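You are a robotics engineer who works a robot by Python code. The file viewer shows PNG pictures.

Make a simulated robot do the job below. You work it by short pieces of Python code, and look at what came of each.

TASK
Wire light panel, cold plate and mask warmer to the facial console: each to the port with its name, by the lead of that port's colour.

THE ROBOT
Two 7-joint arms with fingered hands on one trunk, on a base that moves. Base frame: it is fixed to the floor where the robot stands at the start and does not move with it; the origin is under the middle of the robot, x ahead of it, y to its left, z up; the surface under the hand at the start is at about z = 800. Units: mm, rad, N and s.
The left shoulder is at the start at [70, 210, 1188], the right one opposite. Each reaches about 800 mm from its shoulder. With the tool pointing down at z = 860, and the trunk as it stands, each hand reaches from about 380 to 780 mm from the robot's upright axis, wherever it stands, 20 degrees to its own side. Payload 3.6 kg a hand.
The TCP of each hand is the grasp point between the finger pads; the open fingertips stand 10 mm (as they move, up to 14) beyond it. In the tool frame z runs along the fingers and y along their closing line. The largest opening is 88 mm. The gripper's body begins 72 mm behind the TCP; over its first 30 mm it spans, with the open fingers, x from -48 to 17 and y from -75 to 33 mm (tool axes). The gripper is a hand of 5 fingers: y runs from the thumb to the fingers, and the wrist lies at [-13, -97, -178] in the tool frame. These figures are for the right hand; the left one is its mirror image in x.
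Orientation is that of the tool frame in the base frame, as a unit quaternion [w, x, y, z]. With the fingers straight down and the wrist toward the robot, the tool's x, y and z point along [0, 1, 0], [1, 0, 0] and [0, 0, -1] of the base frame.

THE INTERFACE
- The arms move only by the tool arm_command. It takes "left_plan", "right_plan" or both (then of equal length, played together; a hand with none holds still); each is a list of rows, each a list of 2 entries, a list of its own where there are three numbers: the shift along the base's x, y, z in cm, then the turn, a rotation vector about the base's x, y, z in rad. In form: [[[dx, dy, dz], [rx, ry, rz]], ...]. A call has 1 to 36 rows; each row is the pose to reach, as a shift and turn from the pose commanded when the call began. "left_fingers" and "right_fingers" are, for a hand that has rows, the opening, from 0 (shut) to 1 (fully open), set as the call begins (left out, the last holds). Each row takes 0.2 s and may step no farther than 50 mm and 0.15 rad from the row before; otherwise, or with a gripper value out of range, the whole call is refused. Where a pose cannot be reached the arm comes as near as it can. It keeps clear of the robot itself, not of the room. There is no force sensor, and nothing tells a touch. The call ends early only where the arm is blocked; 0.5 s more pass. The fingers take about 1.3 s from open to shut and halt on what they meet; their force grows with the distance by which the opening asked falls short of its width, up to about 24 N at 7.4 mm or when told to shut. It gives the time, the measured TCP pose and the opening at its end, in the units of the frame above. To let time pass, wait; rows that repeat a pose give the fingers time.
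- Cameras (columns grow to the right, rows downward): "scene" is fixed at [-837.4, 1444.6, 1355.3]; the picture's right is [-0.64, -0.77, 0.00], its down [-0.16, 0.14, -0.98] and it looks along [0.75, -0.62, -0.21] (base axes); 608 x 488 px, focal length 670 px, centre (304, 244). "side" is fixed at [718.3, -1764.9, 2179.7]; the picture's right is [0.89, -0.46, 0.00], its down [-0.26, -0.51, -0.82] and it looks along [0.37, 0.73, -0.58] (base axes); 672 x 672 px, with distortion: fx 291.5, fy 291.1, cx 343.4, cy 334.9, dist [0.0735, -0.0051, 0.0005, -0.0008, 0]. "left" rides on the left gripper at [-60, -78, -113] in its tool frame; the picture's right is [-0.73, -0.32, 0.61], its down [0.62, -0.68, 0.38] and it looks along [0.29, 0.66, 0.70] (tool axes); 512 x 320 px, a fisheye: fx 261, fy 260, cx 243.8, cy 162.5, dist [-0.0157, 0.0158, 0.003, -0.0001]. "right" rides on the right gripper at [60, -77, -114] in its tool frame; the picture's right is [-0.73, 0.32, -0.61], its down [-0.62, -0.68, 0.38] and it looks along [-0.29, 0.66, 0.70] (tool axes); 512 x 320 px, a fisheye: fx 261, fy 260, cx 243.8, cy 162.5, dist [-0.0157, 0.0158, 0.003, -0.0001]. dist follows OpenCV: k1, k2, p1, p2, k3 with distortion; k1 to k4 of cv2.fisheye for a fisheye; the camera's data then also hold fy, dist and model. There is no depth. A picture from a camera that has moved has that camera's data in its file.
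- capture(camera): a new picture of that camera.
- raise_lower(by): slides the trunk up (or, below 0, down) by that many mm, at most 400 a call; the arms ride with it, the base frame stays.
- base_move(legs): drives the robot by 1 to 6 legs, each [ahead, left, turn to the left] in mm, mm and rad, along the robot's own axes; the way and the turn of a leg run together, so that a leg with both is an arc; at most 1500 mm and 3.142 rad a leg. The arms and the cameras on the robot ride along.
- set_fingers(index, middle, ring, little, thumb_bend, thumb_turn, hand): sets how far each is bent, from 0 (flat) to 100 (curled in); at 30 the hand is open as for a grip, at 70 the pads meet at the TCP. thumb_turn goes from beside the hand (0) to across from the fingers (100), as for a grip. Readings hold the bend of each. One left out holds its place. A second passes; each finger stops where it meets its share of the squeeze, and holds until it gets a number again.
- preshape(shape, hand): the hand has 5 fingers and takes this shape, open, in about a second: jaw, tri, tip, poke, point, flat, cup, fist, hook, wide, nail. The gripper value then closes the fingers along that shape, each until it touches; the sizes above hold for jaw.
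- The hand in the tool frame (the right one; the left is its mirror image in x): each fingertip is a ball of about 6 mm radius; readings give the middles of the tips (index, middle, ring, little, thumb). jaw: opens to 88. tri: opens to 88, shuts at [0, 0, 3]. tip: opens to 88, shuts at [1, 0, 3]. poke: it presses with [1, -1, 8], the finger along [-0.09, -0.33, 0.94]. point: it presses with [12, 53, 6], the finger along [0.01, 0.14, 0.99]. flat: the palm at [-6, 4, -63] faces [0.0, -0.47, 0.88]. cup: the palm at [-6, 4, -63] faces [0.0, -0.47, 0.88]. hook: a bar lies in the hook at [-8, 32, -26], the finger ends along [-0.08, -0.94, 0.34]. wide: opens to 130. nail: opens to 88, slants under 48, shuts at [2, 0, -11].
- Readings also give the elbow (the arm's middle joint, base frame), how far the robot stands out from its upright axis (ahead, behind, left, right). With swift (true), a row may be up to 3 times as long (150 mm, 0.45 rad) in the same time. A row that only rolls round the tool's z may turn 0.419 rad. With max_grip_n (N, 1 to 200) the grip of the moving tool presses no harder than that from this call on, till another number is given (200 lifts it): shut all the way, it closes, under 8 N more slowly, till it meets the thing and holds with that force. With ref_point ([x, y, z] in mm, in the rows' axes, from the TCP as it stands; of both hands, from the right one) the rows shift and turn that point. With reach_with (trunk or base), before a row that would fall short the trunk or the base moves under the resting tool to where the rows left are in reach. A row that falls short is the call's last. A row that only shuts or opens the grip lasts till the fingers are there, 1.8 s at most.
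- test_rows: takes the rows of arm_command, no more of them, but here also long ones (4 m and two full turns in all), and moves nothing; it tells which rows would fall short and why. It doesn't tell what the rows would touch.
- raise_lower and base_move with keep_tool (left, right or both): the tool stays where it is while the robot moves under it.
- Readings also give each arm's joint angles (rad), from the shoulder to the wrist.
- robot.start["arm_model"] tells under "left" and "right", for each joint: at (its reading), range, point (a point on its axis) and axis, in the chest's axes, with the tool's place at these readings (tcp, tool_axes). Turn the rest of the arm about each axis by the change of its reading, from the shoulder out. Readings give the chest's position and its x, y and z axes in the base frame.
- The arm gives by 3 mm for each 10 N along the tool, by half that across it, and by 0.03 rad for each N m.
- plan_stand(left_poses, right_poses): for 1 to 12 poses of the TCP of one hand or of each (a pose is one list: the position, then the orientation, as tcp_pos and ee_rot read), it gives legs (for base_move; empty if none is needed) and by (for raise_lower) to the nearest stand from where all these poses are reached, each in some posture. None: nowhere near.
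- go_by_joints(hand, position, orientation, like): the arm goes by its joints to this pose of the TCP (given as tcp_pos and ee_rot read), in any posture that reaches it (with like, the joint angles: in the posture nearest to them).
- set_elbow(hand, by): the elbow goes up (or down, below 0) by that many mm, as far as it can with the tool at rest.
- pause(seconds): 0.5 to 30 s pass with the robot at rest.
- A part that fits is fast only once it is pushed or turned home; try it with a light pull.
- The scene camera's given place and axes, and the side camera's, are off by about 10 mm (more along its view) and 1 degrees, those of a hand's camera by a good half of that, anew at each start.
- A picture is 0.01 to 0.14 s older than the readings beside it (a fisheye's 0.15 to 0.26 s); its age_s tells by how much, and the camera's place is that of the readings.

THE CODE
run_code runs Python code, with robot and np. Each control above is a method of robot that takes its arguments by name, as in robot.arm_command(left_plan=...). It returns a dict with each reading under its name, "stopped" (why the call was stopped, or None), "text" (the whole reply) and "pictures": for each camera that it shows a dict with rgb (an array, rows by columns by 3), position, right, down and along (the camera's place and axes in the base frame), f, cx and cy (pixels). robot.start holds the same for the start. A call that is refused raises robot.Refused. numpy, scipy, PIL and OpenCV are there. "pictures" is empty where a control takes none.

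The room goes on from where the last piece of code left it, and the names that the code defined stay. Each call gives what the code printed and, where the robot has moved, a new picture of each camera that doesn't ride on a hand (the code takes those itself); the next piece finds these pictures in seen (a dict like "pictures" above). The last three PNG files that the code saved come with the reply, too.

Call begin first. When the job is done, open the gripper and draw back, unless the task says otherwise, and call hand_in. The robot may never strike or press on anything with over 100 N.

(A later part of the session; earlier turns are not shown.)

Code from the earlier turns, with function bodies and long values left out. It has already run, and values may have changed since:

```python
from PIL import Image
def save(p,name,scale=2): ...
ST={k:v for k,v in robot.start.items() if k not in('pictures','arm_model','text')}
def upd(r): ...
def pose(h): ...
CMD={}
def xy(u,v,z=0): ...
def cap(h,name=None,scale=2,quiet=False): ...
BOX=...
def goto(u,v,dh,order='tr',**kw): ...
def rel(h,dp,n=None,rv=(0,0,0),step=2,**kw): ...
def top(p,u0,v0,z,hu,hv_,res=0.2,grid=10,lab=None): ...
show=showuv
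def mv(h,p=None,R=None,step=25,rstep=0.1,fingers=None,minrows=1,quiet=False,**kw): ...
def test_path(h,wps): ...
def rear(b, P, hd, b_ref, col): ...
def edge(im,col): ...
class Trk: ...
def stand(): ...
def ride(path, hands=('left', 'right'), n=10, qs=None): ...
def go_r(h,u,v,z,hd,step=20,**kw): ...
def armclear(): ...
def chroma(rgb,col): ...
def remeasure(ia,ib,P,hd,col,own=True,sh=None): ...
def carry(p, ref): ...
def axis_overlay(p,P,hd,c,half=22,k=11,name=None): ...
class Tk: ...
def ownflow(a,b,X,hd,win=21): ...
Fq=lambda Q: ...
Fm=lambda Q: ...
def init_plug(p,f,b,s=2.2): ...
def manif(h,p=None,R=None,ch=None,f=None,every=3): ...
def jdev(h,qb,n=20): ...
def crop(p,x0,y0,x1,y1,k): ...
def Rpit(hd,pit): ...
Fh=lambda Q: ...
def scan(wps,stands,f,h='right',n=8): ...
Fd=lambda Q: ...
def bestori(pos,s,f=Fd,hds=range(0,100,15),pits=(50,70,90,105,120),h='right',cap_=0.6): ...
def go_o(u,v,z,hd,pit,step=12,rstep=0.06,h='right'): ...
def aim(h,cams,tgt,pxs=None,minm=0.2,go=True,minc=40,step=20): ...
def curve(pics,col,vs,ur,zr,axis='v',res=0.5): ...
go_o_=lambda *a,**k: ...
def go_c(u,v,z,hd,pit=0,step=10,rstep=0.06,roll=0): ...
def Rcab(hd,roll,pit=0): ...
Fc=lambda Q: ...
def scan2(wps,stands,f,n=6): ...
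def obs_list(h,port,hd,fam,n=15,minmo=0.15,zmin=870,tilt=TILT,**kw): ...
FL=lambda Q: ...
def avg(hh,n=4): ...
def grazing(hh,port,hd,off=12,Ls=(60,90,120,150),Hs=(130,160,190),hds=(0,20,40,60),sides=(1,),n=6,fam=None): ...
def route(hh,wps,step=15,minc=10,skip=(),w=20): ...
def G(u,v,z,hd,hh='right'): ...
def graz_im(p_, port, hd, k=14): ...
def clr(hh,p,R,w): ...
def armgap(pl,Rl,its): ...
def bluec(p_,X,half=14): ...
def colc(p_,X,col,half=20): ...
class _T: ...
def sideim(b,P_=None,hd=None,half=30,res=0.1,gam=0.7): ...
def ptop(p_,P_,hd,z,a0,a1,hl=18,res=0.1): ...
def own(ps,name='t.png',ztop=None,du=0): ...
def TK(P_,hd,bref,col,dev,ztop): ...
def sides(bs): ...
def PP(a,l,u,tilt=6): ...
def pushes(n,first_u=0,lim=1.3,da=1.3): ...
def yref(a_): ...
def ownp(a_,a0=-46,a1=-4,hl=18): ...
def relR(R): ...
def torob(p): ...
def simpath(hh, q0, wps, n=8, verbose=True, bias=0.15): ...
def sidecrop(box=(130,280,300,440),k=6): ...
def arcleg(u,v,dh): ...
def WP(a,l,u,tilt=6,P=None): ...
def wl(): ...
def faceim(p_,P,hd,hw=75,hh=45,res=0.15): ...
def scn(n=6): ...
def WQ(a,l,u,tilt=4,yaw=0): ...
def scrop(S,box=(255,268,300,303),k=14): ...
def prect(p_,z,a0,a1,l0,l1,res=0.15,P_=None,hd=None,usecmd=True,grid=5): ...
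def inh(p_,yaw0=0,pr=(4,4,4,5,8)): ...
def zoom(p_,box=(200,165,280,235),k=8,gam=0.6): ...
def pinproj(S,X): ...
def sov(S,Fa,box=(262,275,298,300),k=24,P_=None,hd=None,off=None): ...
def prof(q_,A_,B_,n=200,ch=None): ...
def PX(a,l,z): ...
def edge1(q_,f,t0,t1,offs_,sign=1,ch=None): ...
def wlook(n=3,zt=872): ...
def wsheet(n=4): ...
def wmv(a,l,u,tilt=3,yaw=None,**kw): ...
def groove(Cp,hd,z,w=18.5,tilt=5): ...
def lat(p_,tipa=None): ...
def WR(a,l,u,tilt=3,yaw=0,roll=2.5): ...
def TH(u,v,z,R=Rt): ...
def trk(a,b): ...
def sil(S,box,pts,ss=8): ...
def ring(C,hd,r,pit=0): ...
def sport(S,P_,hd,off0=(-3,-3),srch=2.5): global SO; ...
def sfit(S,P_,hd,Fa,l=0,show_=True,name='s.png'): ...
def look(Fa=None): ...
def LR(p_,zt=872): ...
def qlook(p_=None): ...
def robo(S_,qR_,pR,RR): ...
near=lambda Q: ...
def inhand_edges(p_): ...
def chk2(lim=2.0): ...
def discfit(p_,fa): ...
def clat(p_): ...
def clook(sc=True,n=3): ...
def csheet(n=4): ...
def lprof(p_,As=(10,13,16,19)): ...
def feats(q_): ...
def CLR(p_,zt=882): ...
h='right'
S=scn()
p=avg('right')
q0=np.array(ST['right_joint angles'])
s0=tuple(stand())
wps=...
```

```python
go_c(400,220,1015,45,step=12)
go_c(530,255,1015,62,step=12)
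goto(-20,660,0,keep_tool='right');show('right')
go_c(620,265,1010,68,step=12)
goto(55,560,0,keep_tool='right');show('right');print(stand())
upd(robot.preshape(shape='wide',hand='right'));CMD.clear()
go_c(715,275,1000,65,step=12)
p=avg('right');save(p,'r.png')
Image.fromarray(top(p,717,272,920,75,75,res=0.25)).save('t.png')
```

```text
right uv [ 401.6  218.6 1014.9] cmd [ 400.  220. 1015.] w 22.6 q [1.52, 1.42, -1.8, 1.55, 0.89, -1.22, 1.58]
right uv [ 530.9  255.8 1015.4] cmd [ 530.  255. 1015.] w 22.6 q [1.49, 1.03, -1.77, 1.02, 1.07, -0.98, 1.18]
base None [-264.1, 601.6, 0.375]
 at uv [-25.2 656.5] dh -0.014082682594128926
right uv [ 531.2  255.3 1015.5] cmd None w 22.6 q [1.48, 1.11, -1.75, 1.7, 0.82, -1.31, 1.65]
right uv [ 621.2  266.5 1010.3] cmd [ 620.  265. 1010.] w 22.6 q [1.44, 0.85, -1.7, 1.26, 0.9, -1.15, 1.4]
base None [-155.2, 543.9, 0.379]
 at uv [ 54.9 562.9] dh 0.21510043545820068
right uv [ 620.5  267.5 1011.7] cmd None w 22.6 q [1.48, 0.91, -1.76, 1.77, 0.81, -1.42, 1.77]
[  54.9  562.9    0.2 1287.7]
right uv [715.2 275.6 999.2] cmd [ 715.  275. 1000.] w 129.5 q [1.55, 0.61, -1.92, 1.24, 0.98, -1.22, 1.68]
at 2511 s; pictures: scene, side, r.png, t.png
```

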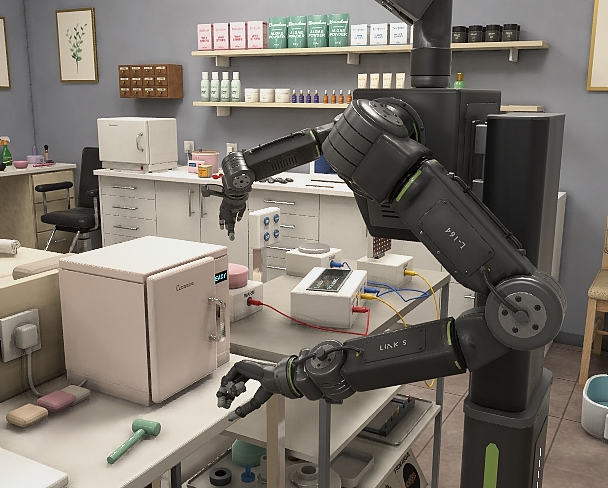

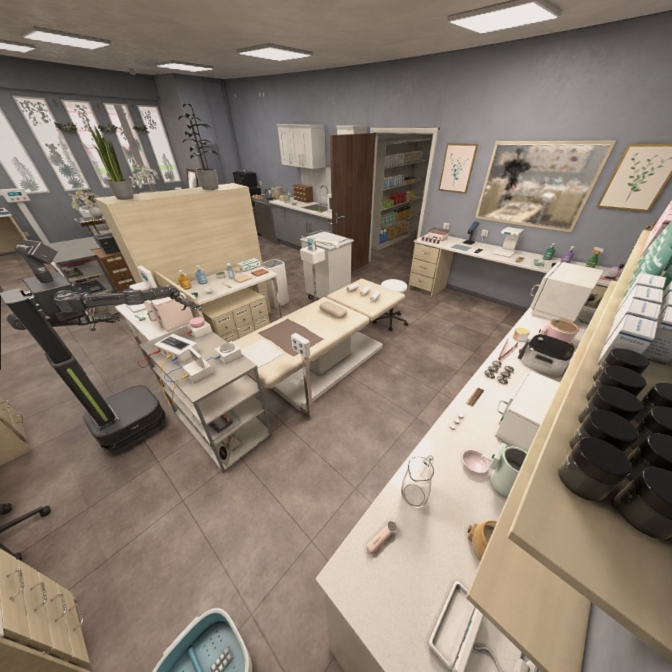

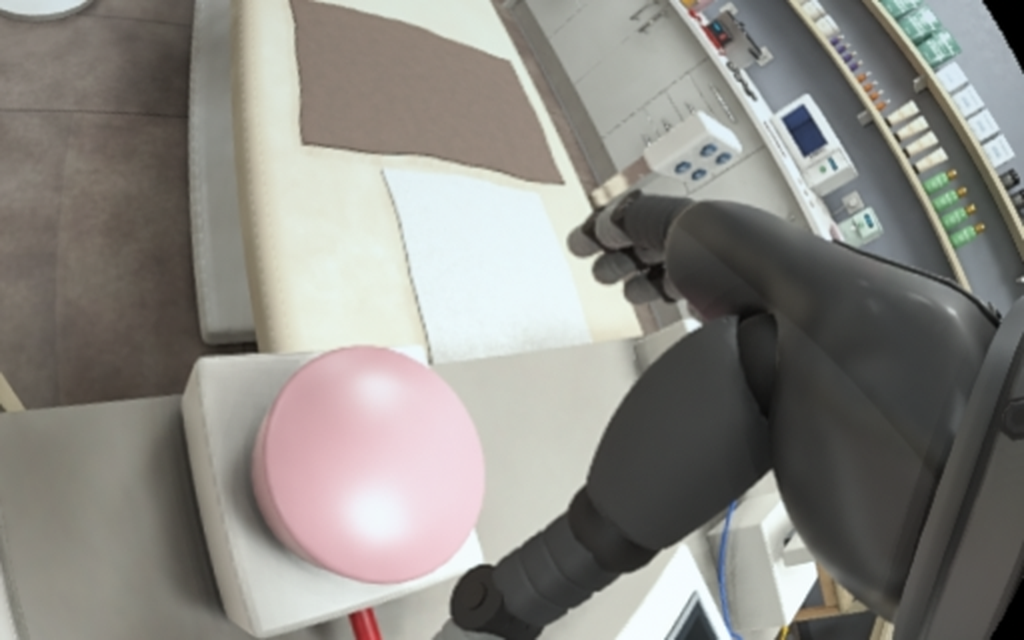

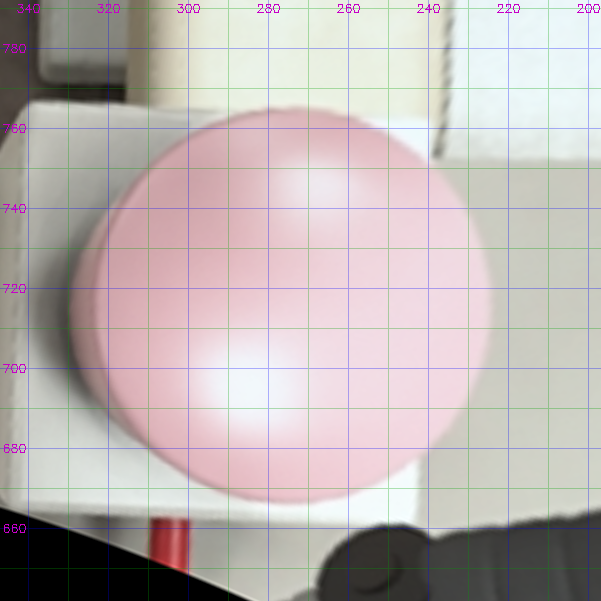

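```python
go_c(719,276.5,985,65,step=8)
go_c(719,276.5,940,65,step=6)
p=avg('right');save(p,'r.png')
Image.fromarray(top(p,717,272,920,75,75,res=0.25)).save('t.png')
print({k:v for k,v in ST.items() if 'right' in k})
```

```text
right uv [720.  277.3 983.6] cmd [719.  276.5 985. ] w 129.5 q [1.51, 0.58, -1.91, 1.18, 0.98, -1.18, 1.68]
right uv [719.6 276.8 938.4] cmd [719.  276.5 940. ] w 129.5 q [1.43, 0.53, -1.94, 1.09, 0.95, -1.1, 1.71]
{'right_tcp_pos': [568.1, 521.3, 938.4], 'right_ee_rot': [-0.001, 0.844, 0.536, 0.002], 'right_width': 129.5, 'right_shape': 'wide', 'right_bend': [13.0, 15.0, 12.0, 0.0, 0.0, 100.0], 'right_fingertips': [[5.6, 70.9, -12.0], [-10.6, 71.0, -11.3], [-22.4, 71.4, -14.3], [-39.2, 66.2, -32.4], [-0.4, -70.9, -13.0]], 'right_joint angles': [1.431, 0.532, -1.941, 1.094, 0.946, -1.103, 1.714], 'right_elbow': [289.7, 356.1, 1241.4], "right joints allow a turn about the tool's z of": [0.698, -0.873], 'right hand out of reach, approached as far as the arm can': 'row 5 (row 5: the arm is stretched; short by 12.0 mm and 0.0 rad)'}
at 2513 s; pictures: scene, side, r.png, t.png
```

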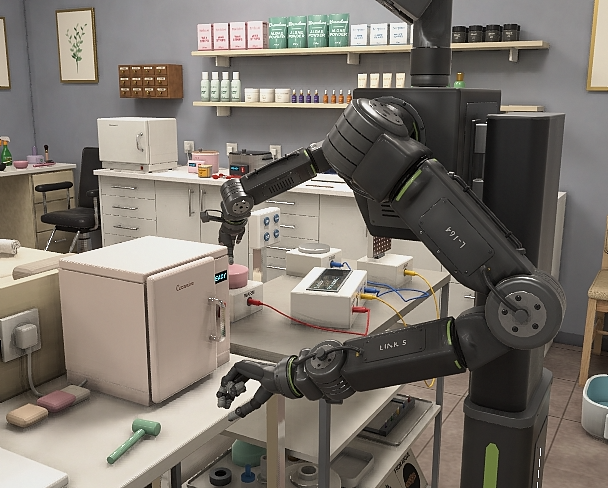

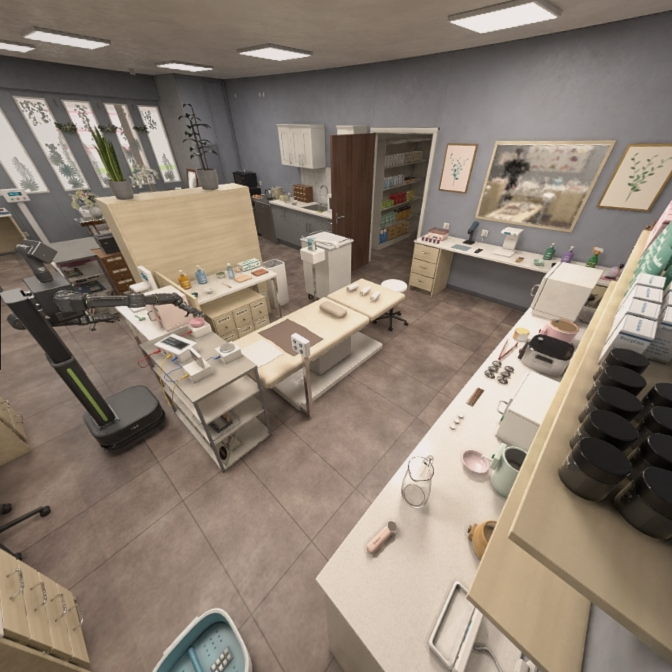

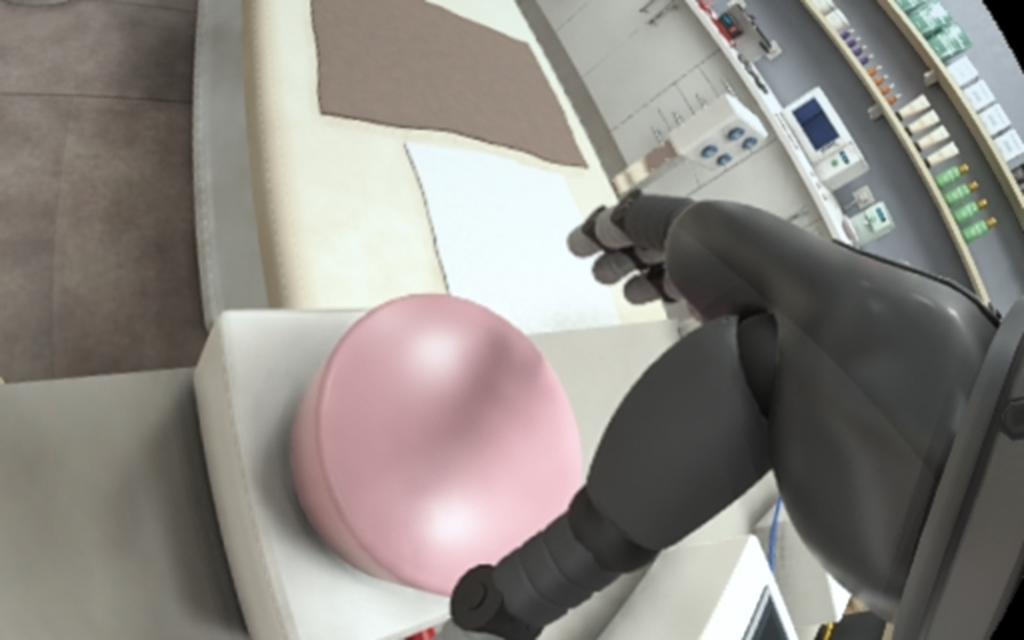

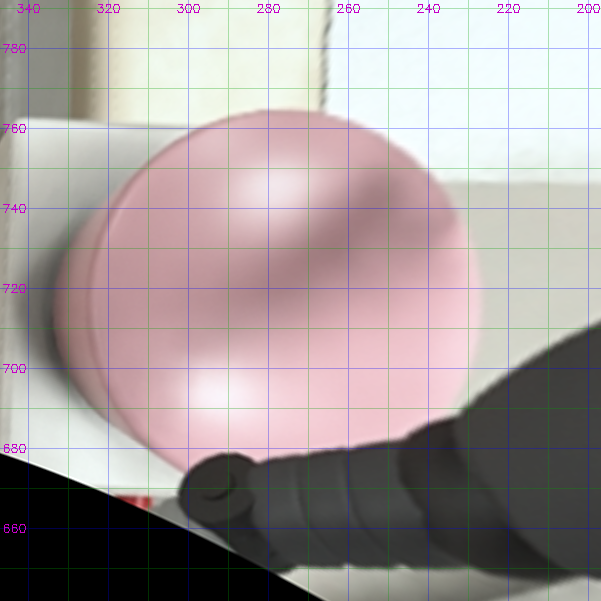

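```python
go_c(719,276.5,898,65,step=5)
rel(h,[0,0,0],n=6,right_fingers=0.6,max_grip_n=20);show(h);print(ST['right_fingertips'])
p=avg('right');a=top(p,717,272,920,75,75,res=0.3)
go_c(719,246,899,65,step=4)
p=avg('right');save(p,'r.png');b=top(p,717,242,920,75,75,res=0.3)
Image.fromarray(np.hstack([a,b])).save('t.png')
S=scn();Image.fromarray(scrop(S,(200,200,460,400),4)).save('s.png')
```

```text
right uv [717.8 276.  897.3] cmd [719.  276.5 898. ] w 129.5 q [1.34, 0.48, -1.93, 0.98, 0.91, -1.03, 1.72]
right uv [721.1 272.7 898. ] cmd [719.  276.5 898. ] w 98.5 q [1.34, 0.48, -1.94, 0.99, 0.9, -1.03, 1.73]
[[6.0, 57.9, -3.0], [-9.2, 54.2, 0.8], [-22.2, 51.3, -1.6], [-36.1, 47.1, -16.2], [-0.3, -52.7, -1.4]]
!! None err 7.8 {}
right uv [719.7 253.7 900.3] cmd [719. 246. 899.] w 95.0 q [1.33, 0.52, -1.92, 0.96, 0.91, -0.99, 1.67]
at 2520 s; pictures: scene, side, r.png, t.png, s.png
```

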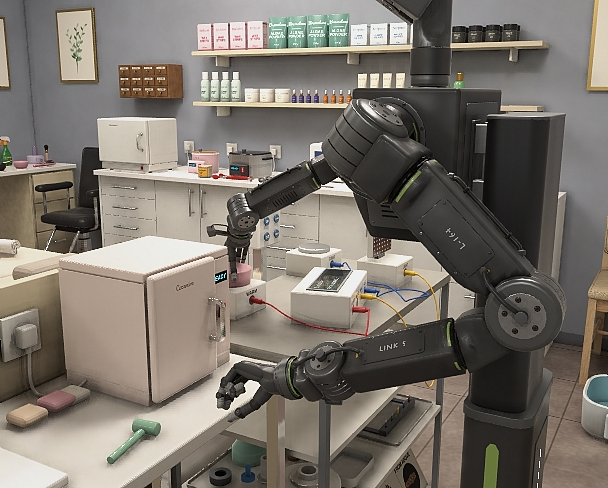

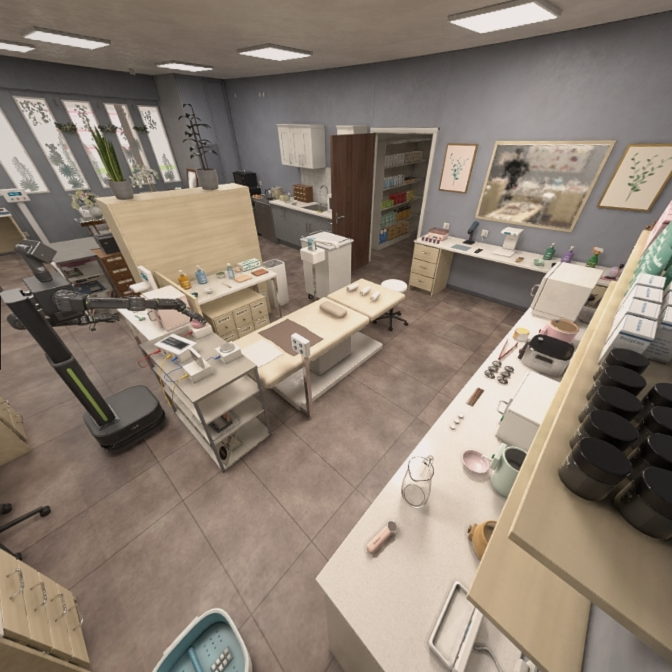

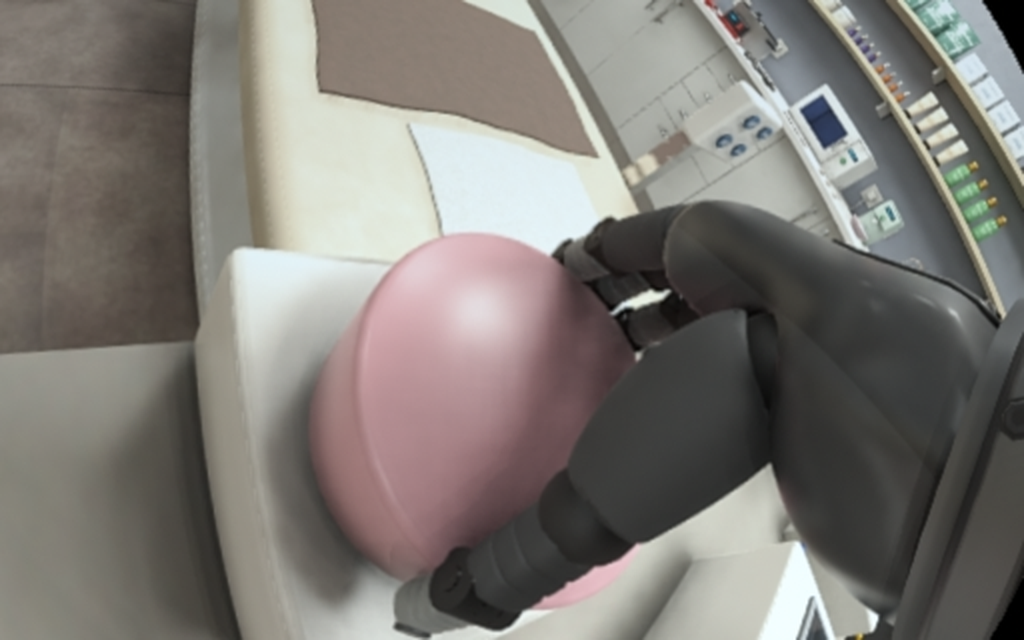

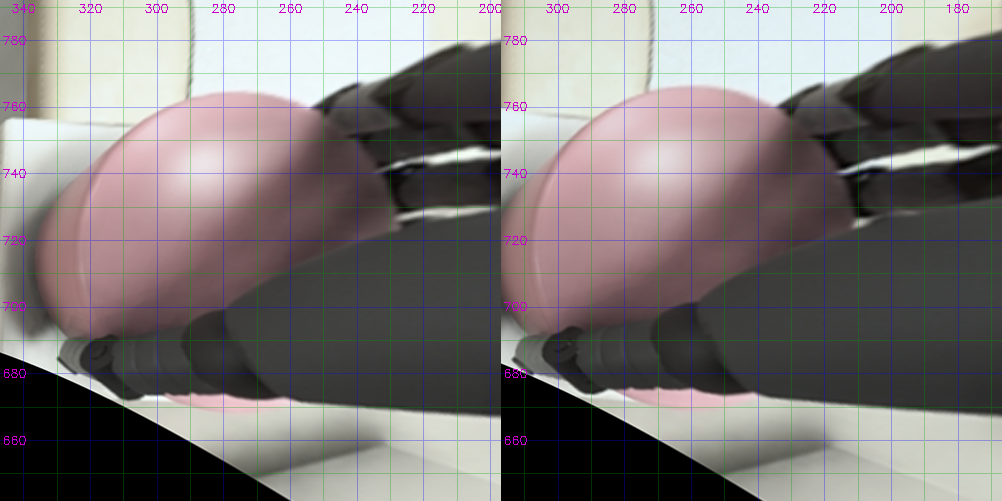

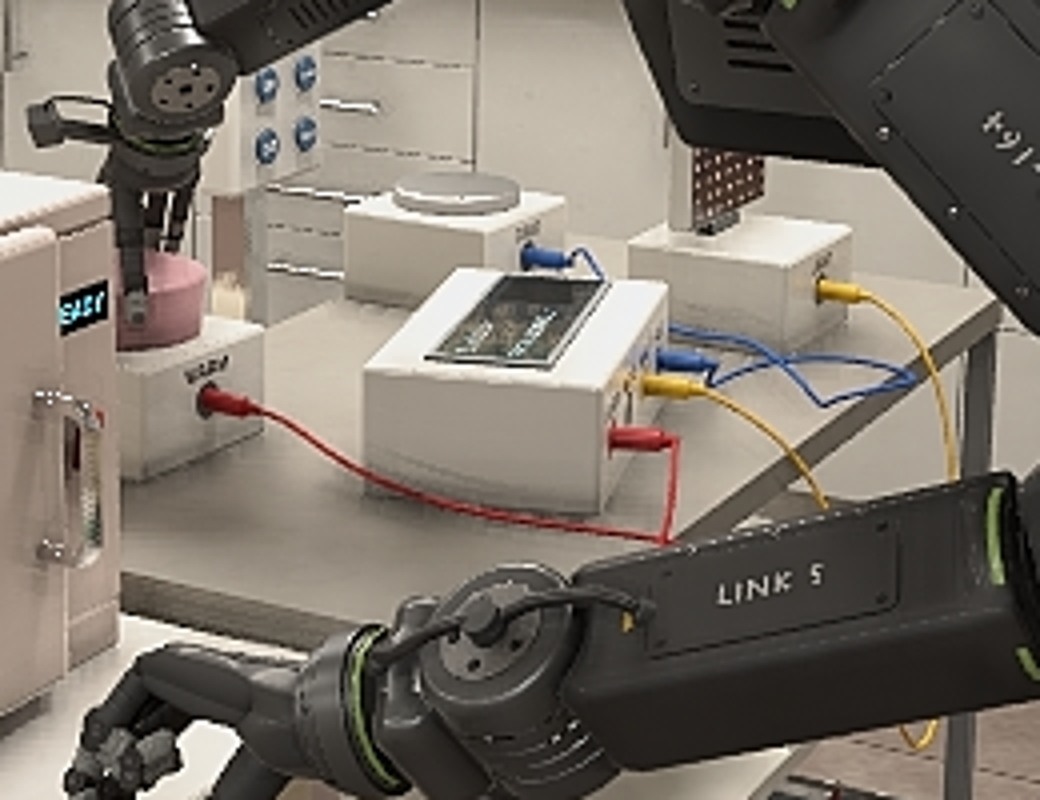

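```python
go_c(719,255,898,65,step=3)
rel(h,[0,0,0],n=5,right_fingers=1.0);show(h)
go_c(719,258,960,65,step=6)
p=avg('right');save(p,'r.png');Image.fromarray(np.hstack([top(p,717,258,920,85,85,res=0.35),top(p,717,258,874,85,85,res=0.35)])).save('t.png')
q0=np.array(ST['right_joint angles']);s0=tuple(stand())
for hd in (25,35):
  for s1 in (s0,(55,480,0,1287),(55,420,0,1287)):
    print(hd,s1)
    wps=[(719,258,960,65,0,0)+s0,(719,258,960,65,0,0)+s1,(722,258,960,hd,0,0)+s1,(722,258,898,hd,0,0)+s1,(722,95,898,hd,0,0)+s1,(722,95,985,hd,0,0)+s1]
    print(simpath('right',q0,wps)[0])
ride([(55,480,0,1287),(55,420,0,1287)],hands=('left',))
```

```text
right uv [719.7 255.5 901. ] cmd [719. 255. 898.] w 95.1 q [1.33, 0.51, -1.91, 0.95, 0.91, -1.02, 1.69]
right uv [719.4 255.1 896.8] cmd [719. 255. 898.] w 129.1 q [1.33, 0.51, -1.92, 0.96, 0.91, -1.0, 1.68]
right uv [721.3 258.7 961.1] cmd [719. 258. 960.] w 129.1 q [1.48, 0.59, -1.92, 1.13, 0.96, -1.12, 1.66]
25 (np.float64(54.84616890773686), np.float64(562.9717557357066), np.float64(0.21510043545820068), np.float64(1286.3))
[719, 258, 960, 65, 0, 0, np.float64(54.84616890773686), np.float64(562.9717557357066), np.float64(0.21510043545820068), np.float64(1286.3)] m 0.30 jump 0.06 [1.5, 0.6, -1.9, 1.1, 1.0, -1.1, 1.6] (30.0, 'pot', 0)
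[722, 258, 960, 25, 0, 0, np.float64(54.84616890773686), np.float64(562.9717557357066), np.float64(0.21510043545820068), np.float64(1286.3)] m -1.00 jump 0.21 [1.5, 0.2, -2.3, 0.6, 1.6, -1.3, 1.9] (30.0, 'pot', 0)
[722, 258, 898, 25, 0, 0, np.float64(54.84616890773686), np.float64(562.9717557357066), np.float64(0.21510043545820068), np.float64(1286.3)] m -1.00 jump 0.00 [1.5, 0.2, -2.3, 0.6, 1.6, -1.3, 1.9] (999,)
[722, 95, 898, 25, 0, 0, np.float64(54.84616890773686), np.float64(562.9717557357066), np.float64(0.21510043545820068), np.float64(1286.3)] m -1.00 jump 0.00 [1.5, 0.2, -2.3, 0.6, 1.6, -1.3, 1.9] (999,)
[722, 95, 985, 25, 0, 0, np.float64(54.84616890773686), np.float64(562.9717557357066), np.float64(0.21510043545820068), np.float64(1286.3)] m -1.00 jump 0.00 [1.5, 0.2, -2.3, 0.6, 1.6, -1.3, 1.9] (999,)
-1
25 (55, 480, 0, 1287)
[719, 258, 960, 65, 0, 0, 55, 480, 0, 1287] m 0.25 jump 0.17 [1.6, 0.4, -2.1, 1.1, 1.1, -1.1, 1.8] (30.0, 'pot', 0)
[722, 258, 960, 25, 0, 0, 55, 480, 0, 1287] m -1.00 jump 0.19 [1.5, 0.1, -2.4, 0.6, 1.6, -1.3, 2.0] (30.0, 'pot', 0)
[722, 258, 898, 25, 0, 0, 55, 480, 0, 1287] m -1.00 jump 0.00 [1.5, 0.1, -2.4, 0.6, 1.6, -1.3, 2.0] (999,)
[722, 95, 898, 25, 0, 0, 55, 480, 0, 1287] m -1.00 jump 0.00 [1.5, 0.1, -2.4, 0.6, 1.6, -1.3, 2.0] (999,)
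[722, 95, 985, 25, 0, 0, 55, 480, 0, 1287] m -1.00 jump 0.00 [1.5, 0.1, -2.4, 0.6, 1.6, -1.3, 2.0] (999,)
-1
25 (55, 420, 0, 1287)
[719, 258, 960, 65, 0, 0, 55, 420, 0, 1287] m 0.24 jump 0.17 [1.6, 0.2, -2.2, 1.0, 1.2, -1.1, 1.9] (30.0, 'pot', 0)
[722, 258, 960, 25, 0, 0, 55, 420, 0, 1287] m -1.00 jump 0.20 [1.5, -0.1, -2.4, 0.5, 1.6, -1.3, 1.9] (30.0, 'pot', 0)
[722, 258, 898, 25, 0, 0, 55, 420, 0, 1287] m -1.00 jump 0.00 [1.5, -0.1, -2.4, 0.5, 1.6, -1.3, 1.9] (999,)
[722, 95, 898, 25, 0, 0, 55, 420, 0, 1287] m -1.00 jump 0.00 [1.5, -0.1, -2.4, 0.5, 1.6, -1.3, 1.9] (999,)
[722, 95, 985, 25, 0, 0, 55, 420, 0, 1287] m -1.00 jump 0.00 [1.5, -0.1, -2.4, 0.5, 1.6, -1.3, 1.9] (999,)
-1
35 (np.float64(54.84616890773686), np.float64(562.9717557357066), np.float64(0.21510043545820068), np.float64(1286.3))
[719, 258, 960, 65, 0, 0, np.float64(54.84616890773686), np.float64(562.9717557357066), np.float64(0.21510043545820068), np.float64(1286.3)] m 0.30 jump 0.06 [1.5, 0.6, -1.9, 1.1, 1.0, -1.1, 1.6] (30.0, 'pot', 0)
[722, 258, 960, 35, 0, 0, np.float64(54.84616890773686), np.float64(562.9717557357066), np.float64(0.21510043545820068), np.float64(1286.3)] m 0.17 jump 0.17 [1.5, 0.3, -2.3, 0.7, 1.4, -1.2, 1.9] (30.0, 'pot', 0)
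[722, 258, 898, 35, 0, 0, np.float64(54.84616890773686), np.float64(562.9717557357066), np.float64(0.21510043545820068), np.float64(1286.3)] m -1.00 jump 0.07 [1.4, 0.2, -2.2, 0.5, 1.4, -1.2, 1.8] (-9.0, 'pot', 0)
[722, 95, 898, 35, 0, 0, np.float64(54.84616890773686), np.float64(562.9717557357066), np.float64(0.21510043545820068), np.float64(1286.3)] m -1.00 jump 0.00 [1.4, 0.2, -2.2, 0.5, 1.4, -1.2, 1.8] (999,)
[722, 95, 985, 35, 0, 0, np.float64(54.84616890773686), np.float64(562.9717557357066), np.float64(0.21510043545820068), np.float64(1286.3)] m -1.00 jump 0.00 [1.4, 0.2, -2.2, 0.5, 1.4, -1.2, 1.8] (999,)
-1
35 (55, 480, 0, 1287)
[719, 258, 960, 65, 0, 0, 55, 480, 0, 1287] m 0.25 jump 0.17 [1.6, 0.4, -2.1, 1.1, 1.1, -1.1, 1.8] (30.0, 'pot', 0)
[722, 258, 960, 35, 0, 0, 55, 480, 0, 1287] m 0.12 jump 0.18 [1.5, 0.1, -2.4, 0.6, 1.6, -1.3, 2.0] (30.0, 'pot', 0)
[722, 258, 898, 35, 0, 0, 55, 480, 0, 1287] m -1.00 jump 0.07 [1.4, 0.0, -2.3, 0.4, 1.6, -1.3, 1.9] (7.0, 'pot', 0)
[722, 95, 898, 35, 0, 0, 55, 480, 0, 1287] m -1.00 jump 0.00 [1.4, 0.0, -2.3, 0.4, 1.6, -1.3, 1.9] (999,)
[722, 95, 985, 35, 0, 0, 55, 480, 0, 1287] m -1.00 jump 0.00 [1.4, 0.0, -2.3, 0.4, 1.6, -1.3, 1.9] (999,)
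-1
35 (55, 420, 0, 1287)
[719, 258, 960, 65, 0, 0, 55, 420, 0, 1287] m 0.24 jump 0.17 [1.6, 0.2, -2.2, 1.0, 1.2, -1.1, 1.9] (30.0, 'pot', 0)
[722, 258, 960, 35, 0, 0, 55, 420, 0, 1287] m -1.00 jump 0.18 [1.5, -0.1, -2.4, 0.5, 1.6, -1.3, 1.9] (30.0, 'pot', 0)
[722, 258, 898, 35, 0, 0, 55, 420, 0, 1287] m -1.00 jump 0.00 [1.5, -0.1, -2.4, 0.5, 1.6, -1.3, 1.9] (999,)
[722, 95, 898, 35, 0, 0, 55, 420, 0, 1287] m -1.00 jump 0.00 [1.5, -0.1, -2.4, 0.5, 1.6, -1.3, 1.9] (999,)
[722, 95, 985, 35, 0, 0, 55, 420, 0, 1287] m -1.00 jump 0.00 [1.5, -0.1, -2.4, 0.5, 1.6, -1.3, 1.9] (999,)
-1
  to [55.0, 480.0, 0.0, 1287.0] left (104.0, 'ltable', 0, np.float64(0.9)) tcp [329. 737. 861.]
  to [55.0, 420.0, 0.0, 1287.0] left (104.0, 'ltable', 0, np.float64(0.0)) tcp [329. 677. 861.]
at 2527 s; pictures: scene, side, r.png, t.png
```

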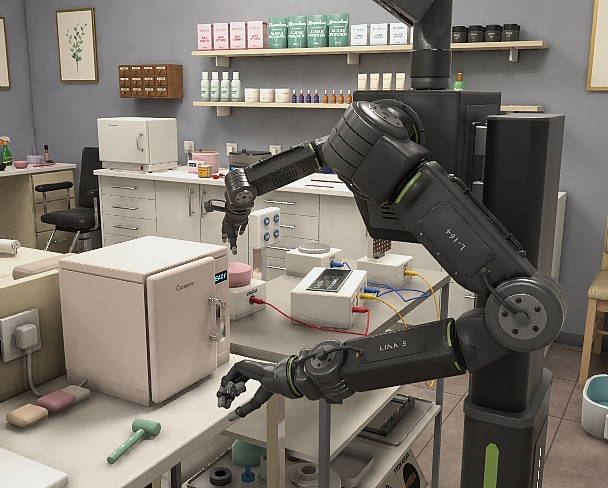

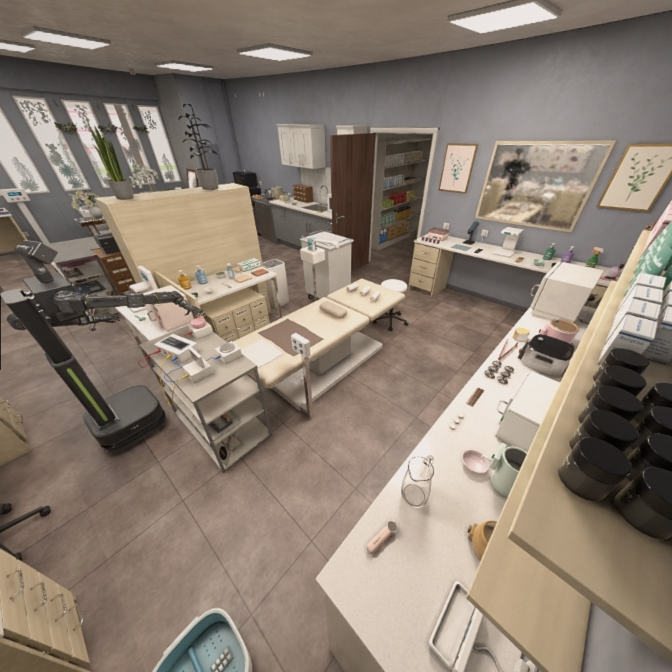

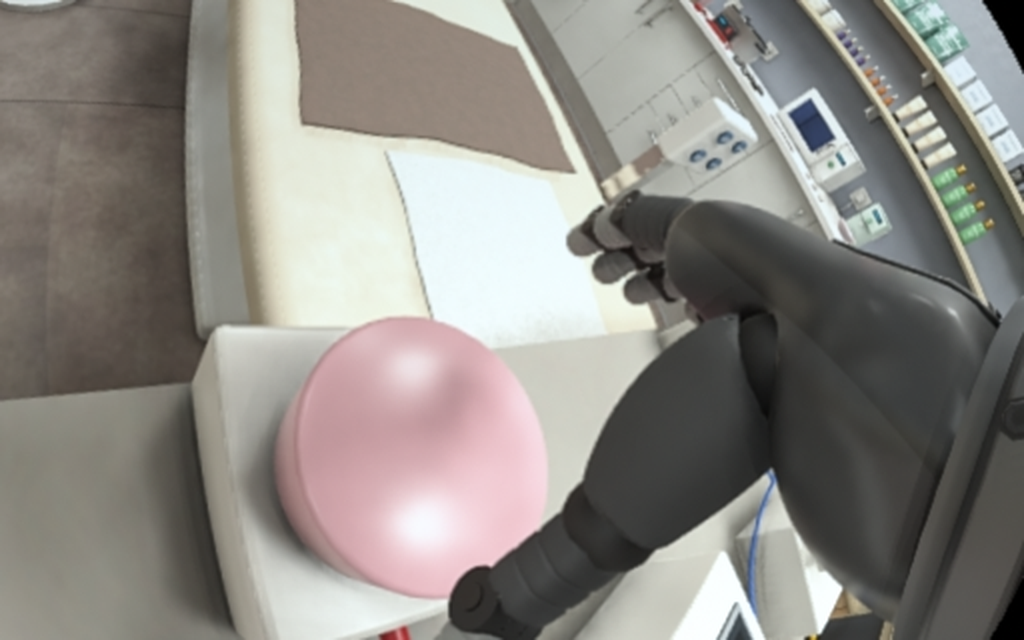

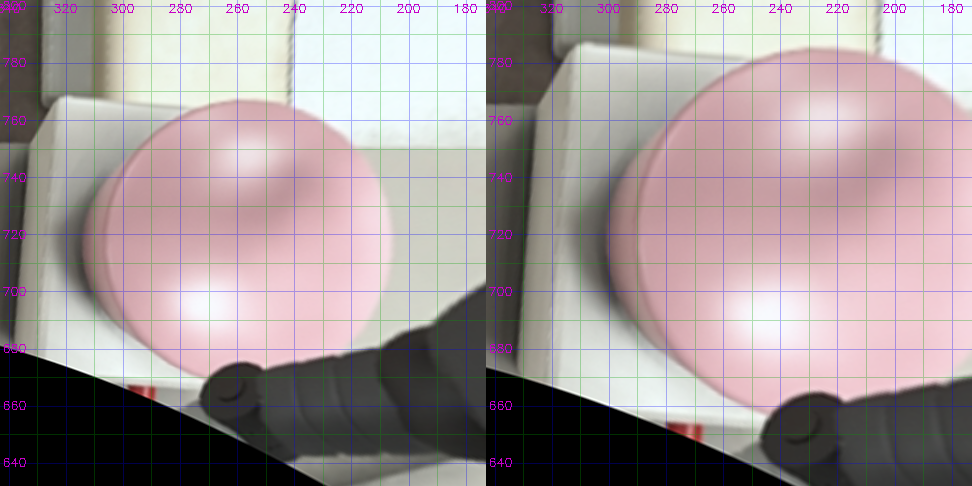

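```python
BOX['warm'][:2]=[718,256];BOX['pot'][:2]=[718,256]
q0=np.array(ST['right_joint angles']);s0=tuple(float(x) for x in stand())
for hd in (50,56):
  for s1 in (s0,(55,480,0,1287),(55,480,0,1250)):
    wps=[(719,258,960,65,0,0)+s0,(719,258,960,65,0,0)+s1,(726,261,960,hd,0,0)+s1,(726,261,898,hd,0,0)+s1,(726,95,898,hd,0,0)+s1,(726,95,985,hd,0,0)+s1]
    print(hd,np.round(s1),simpath('right',q0,wps,verbose=False))
print(test_path('right',[(xy(726,261,960),Rcab(56,0)),(xy(726,261,898),Rcab(56,0)),(xy(726,100,898),Rcab(56,0))]))
```

```text
50 [  55.  563.    0. 1286.] (-1, array([ 1.3,  0.4, -2.1,  0.4,  1.3, -0.9,  1.5]))
50 [  55  480    0 1287] (np.float64(0.23518378728094147), array([ 1.6,  0.5, -2.2,  0.9,  1.3, -1.1,  1.6]))
50 [  55  480    0 1250] (np.float64(0.2014237706065869), array([ 1.7,  0.5, -2.2,  0.9,  1.3, -1.1,  1.6]))
56 [  55.  563.    0. 1286.] (-1, array([ 1.3,  0.5, -1.8,  0.5,  1.1, -0.9,  1.4]))
56 [  55  480    0 1287] (np.float64(0.24899276297424966), array([ 1.6,  0.6, -2.2,  0.9,  1.3, -1. ,  1.6]))
56 [  55  480    0 1250] (np.float64(0.21675906765070185), array([ 1.7,  0.6, -2.2,  1. ,  1.3, -1. ,  1.6]))
every row is in reach
at 2527 s; pictures: scene, side
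```

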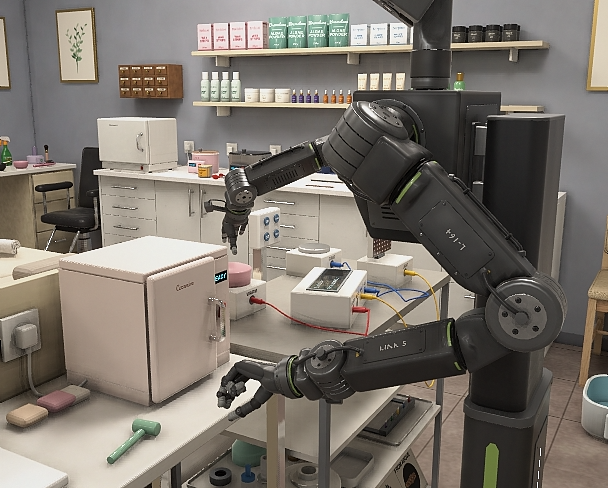

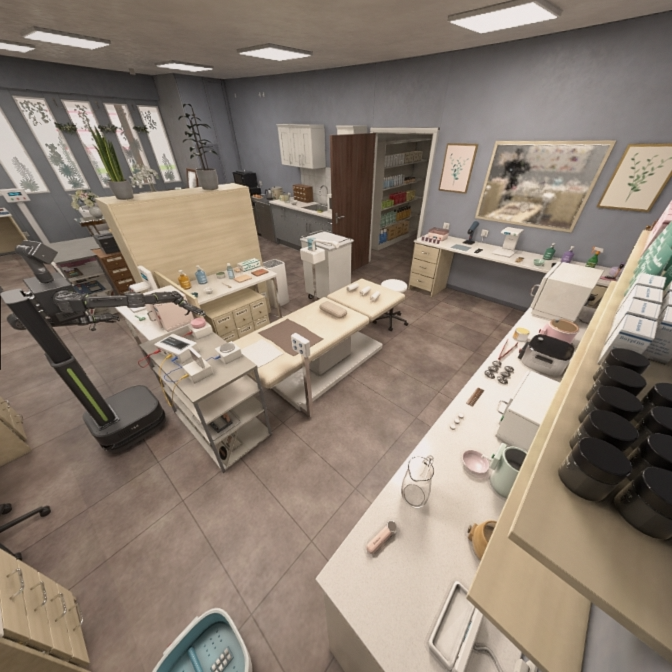

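```python
print({k:v for k,v in ST.items() if 'stands out' in k or 'ahead' in k})
go_c(719,258,975,65,step=8)
goto(52,480,0,keep_tool='right');show(h)
go_c(725,260,960,52,step=6)
p=avg('right');a=top(p,717,256,920,75,75,res=0.3)
Image.fromarray(a).save('t.png');save(p,'r.png')
```

```text
{'stands out': [723.0, 267.0, 293.0, 432.0]}
right uv [721.  257.1 972.9] cmd [719. 258. 975.] w 129.1 q [1.5, 0.6, -1.91, 1.16, 0.97, -1.14, 1.65]
base None [-125.6, 468.6, 0.381]
 at uv [ 54.9 482. ] dh 0.3296919944843637
right uv [721.6 258.7 973.1] cmd None w 129.1 q [1.49, 0.43, -1.92, 1.12, 0.98, -1.23, 1.76]
right uv [723.4 259.9 960.3] cmd [725. 260. 960.] w 129.1 q [1.47, 0.31, -1.96, 0.94, 1.07, -1.31, 1.88]
at 2531 s; pictures: scene, side, t.png, r.png
```

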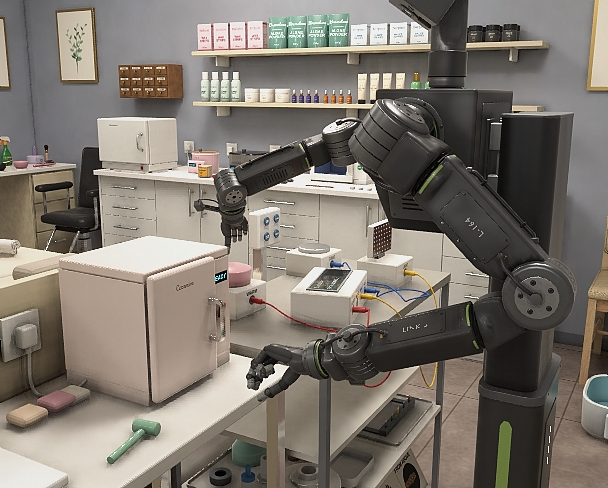

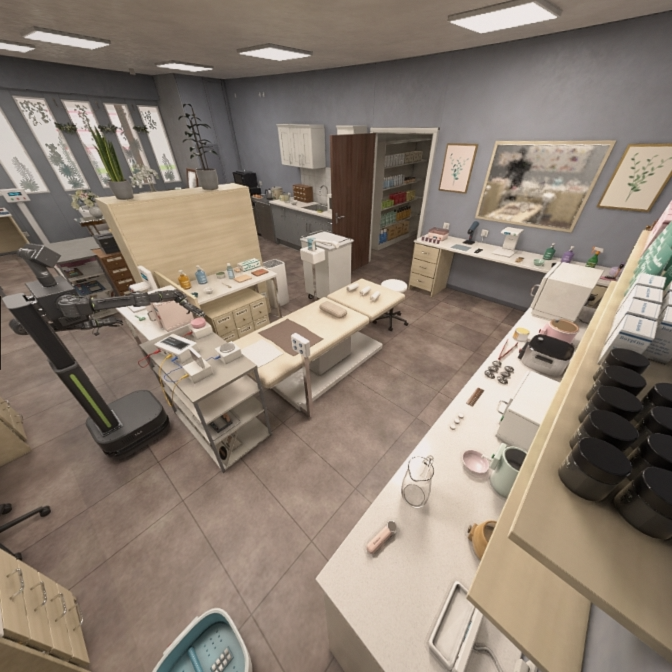

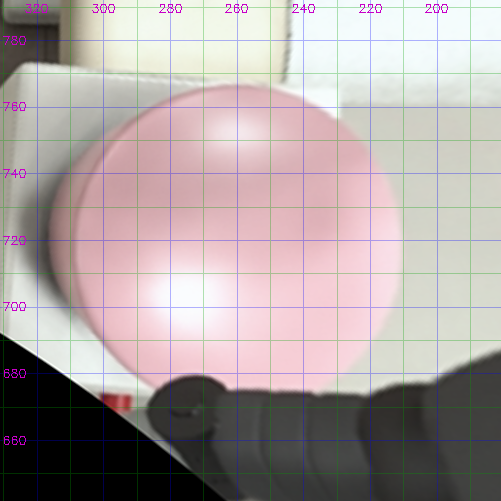

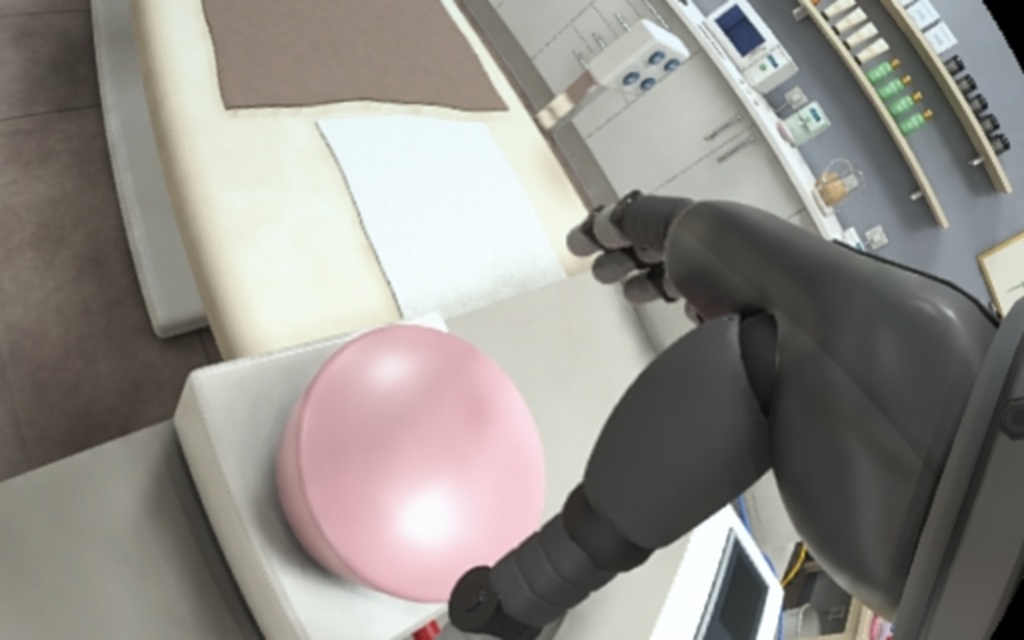

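```python
go_c(726.5,260,898,52,step=5)
rel(h,[0,0,0],n=6,right_fingers=0.6,max_grip_n=20);show(h);print(ST['right_fingertips'])
p=avg('right');a=top(p,717,259,920,75,75,res=0.3)
go_c(724,210,899,55,step=4)
p=avg('right');save(p,'r.png');b=top(p,717,215,920,75,75,res=0.3);print(ST['right_fingertips'])
Image.fromarray(np.hstack([a,b])).save('t.png')
S=scn();Image.fromarray(scrop(S,(200,200,460,400),4)).save('s.png')
```

```text
right uv [725.9 258.9 897.9] cmd [726.5 260.  898. ] w 129.1 q [1.32, 0.21, -1.94, 0.7, 1.03, -1.19, 1.84]
right uv [727.5 257.6 899.9] cmd [726.5 260.  898. ] w 96.7 q [1.32, 0.21, -1.94, 0.7, 1.03, -1.19, 1.84]
[[5.7, 54.3, -0.1], [-9.3, 51.7, 2.2], [-23.0, 49.9, 0.3], [-35.8, 44.8, -15.0], [1.6, -57.1, -1.8]]
!! None err 9.4 {}
right uv [723.5 218.4 903.2] cmd [724. 210. 899.] w 95.1 q [1.36, 0.35, -2.0, 0.84, 1.03, -1.12, 1.82]
[[7.3, 51.2, 2.0], [-9.9, 50.1, 3.6], [-23.1, 49.2, 0.1], [-35.8, 44.8, -15.0], [11.5, -62.5, -4.8]]
at 2540 s; pictures: scene, side, r.png, t.png, s.png
```

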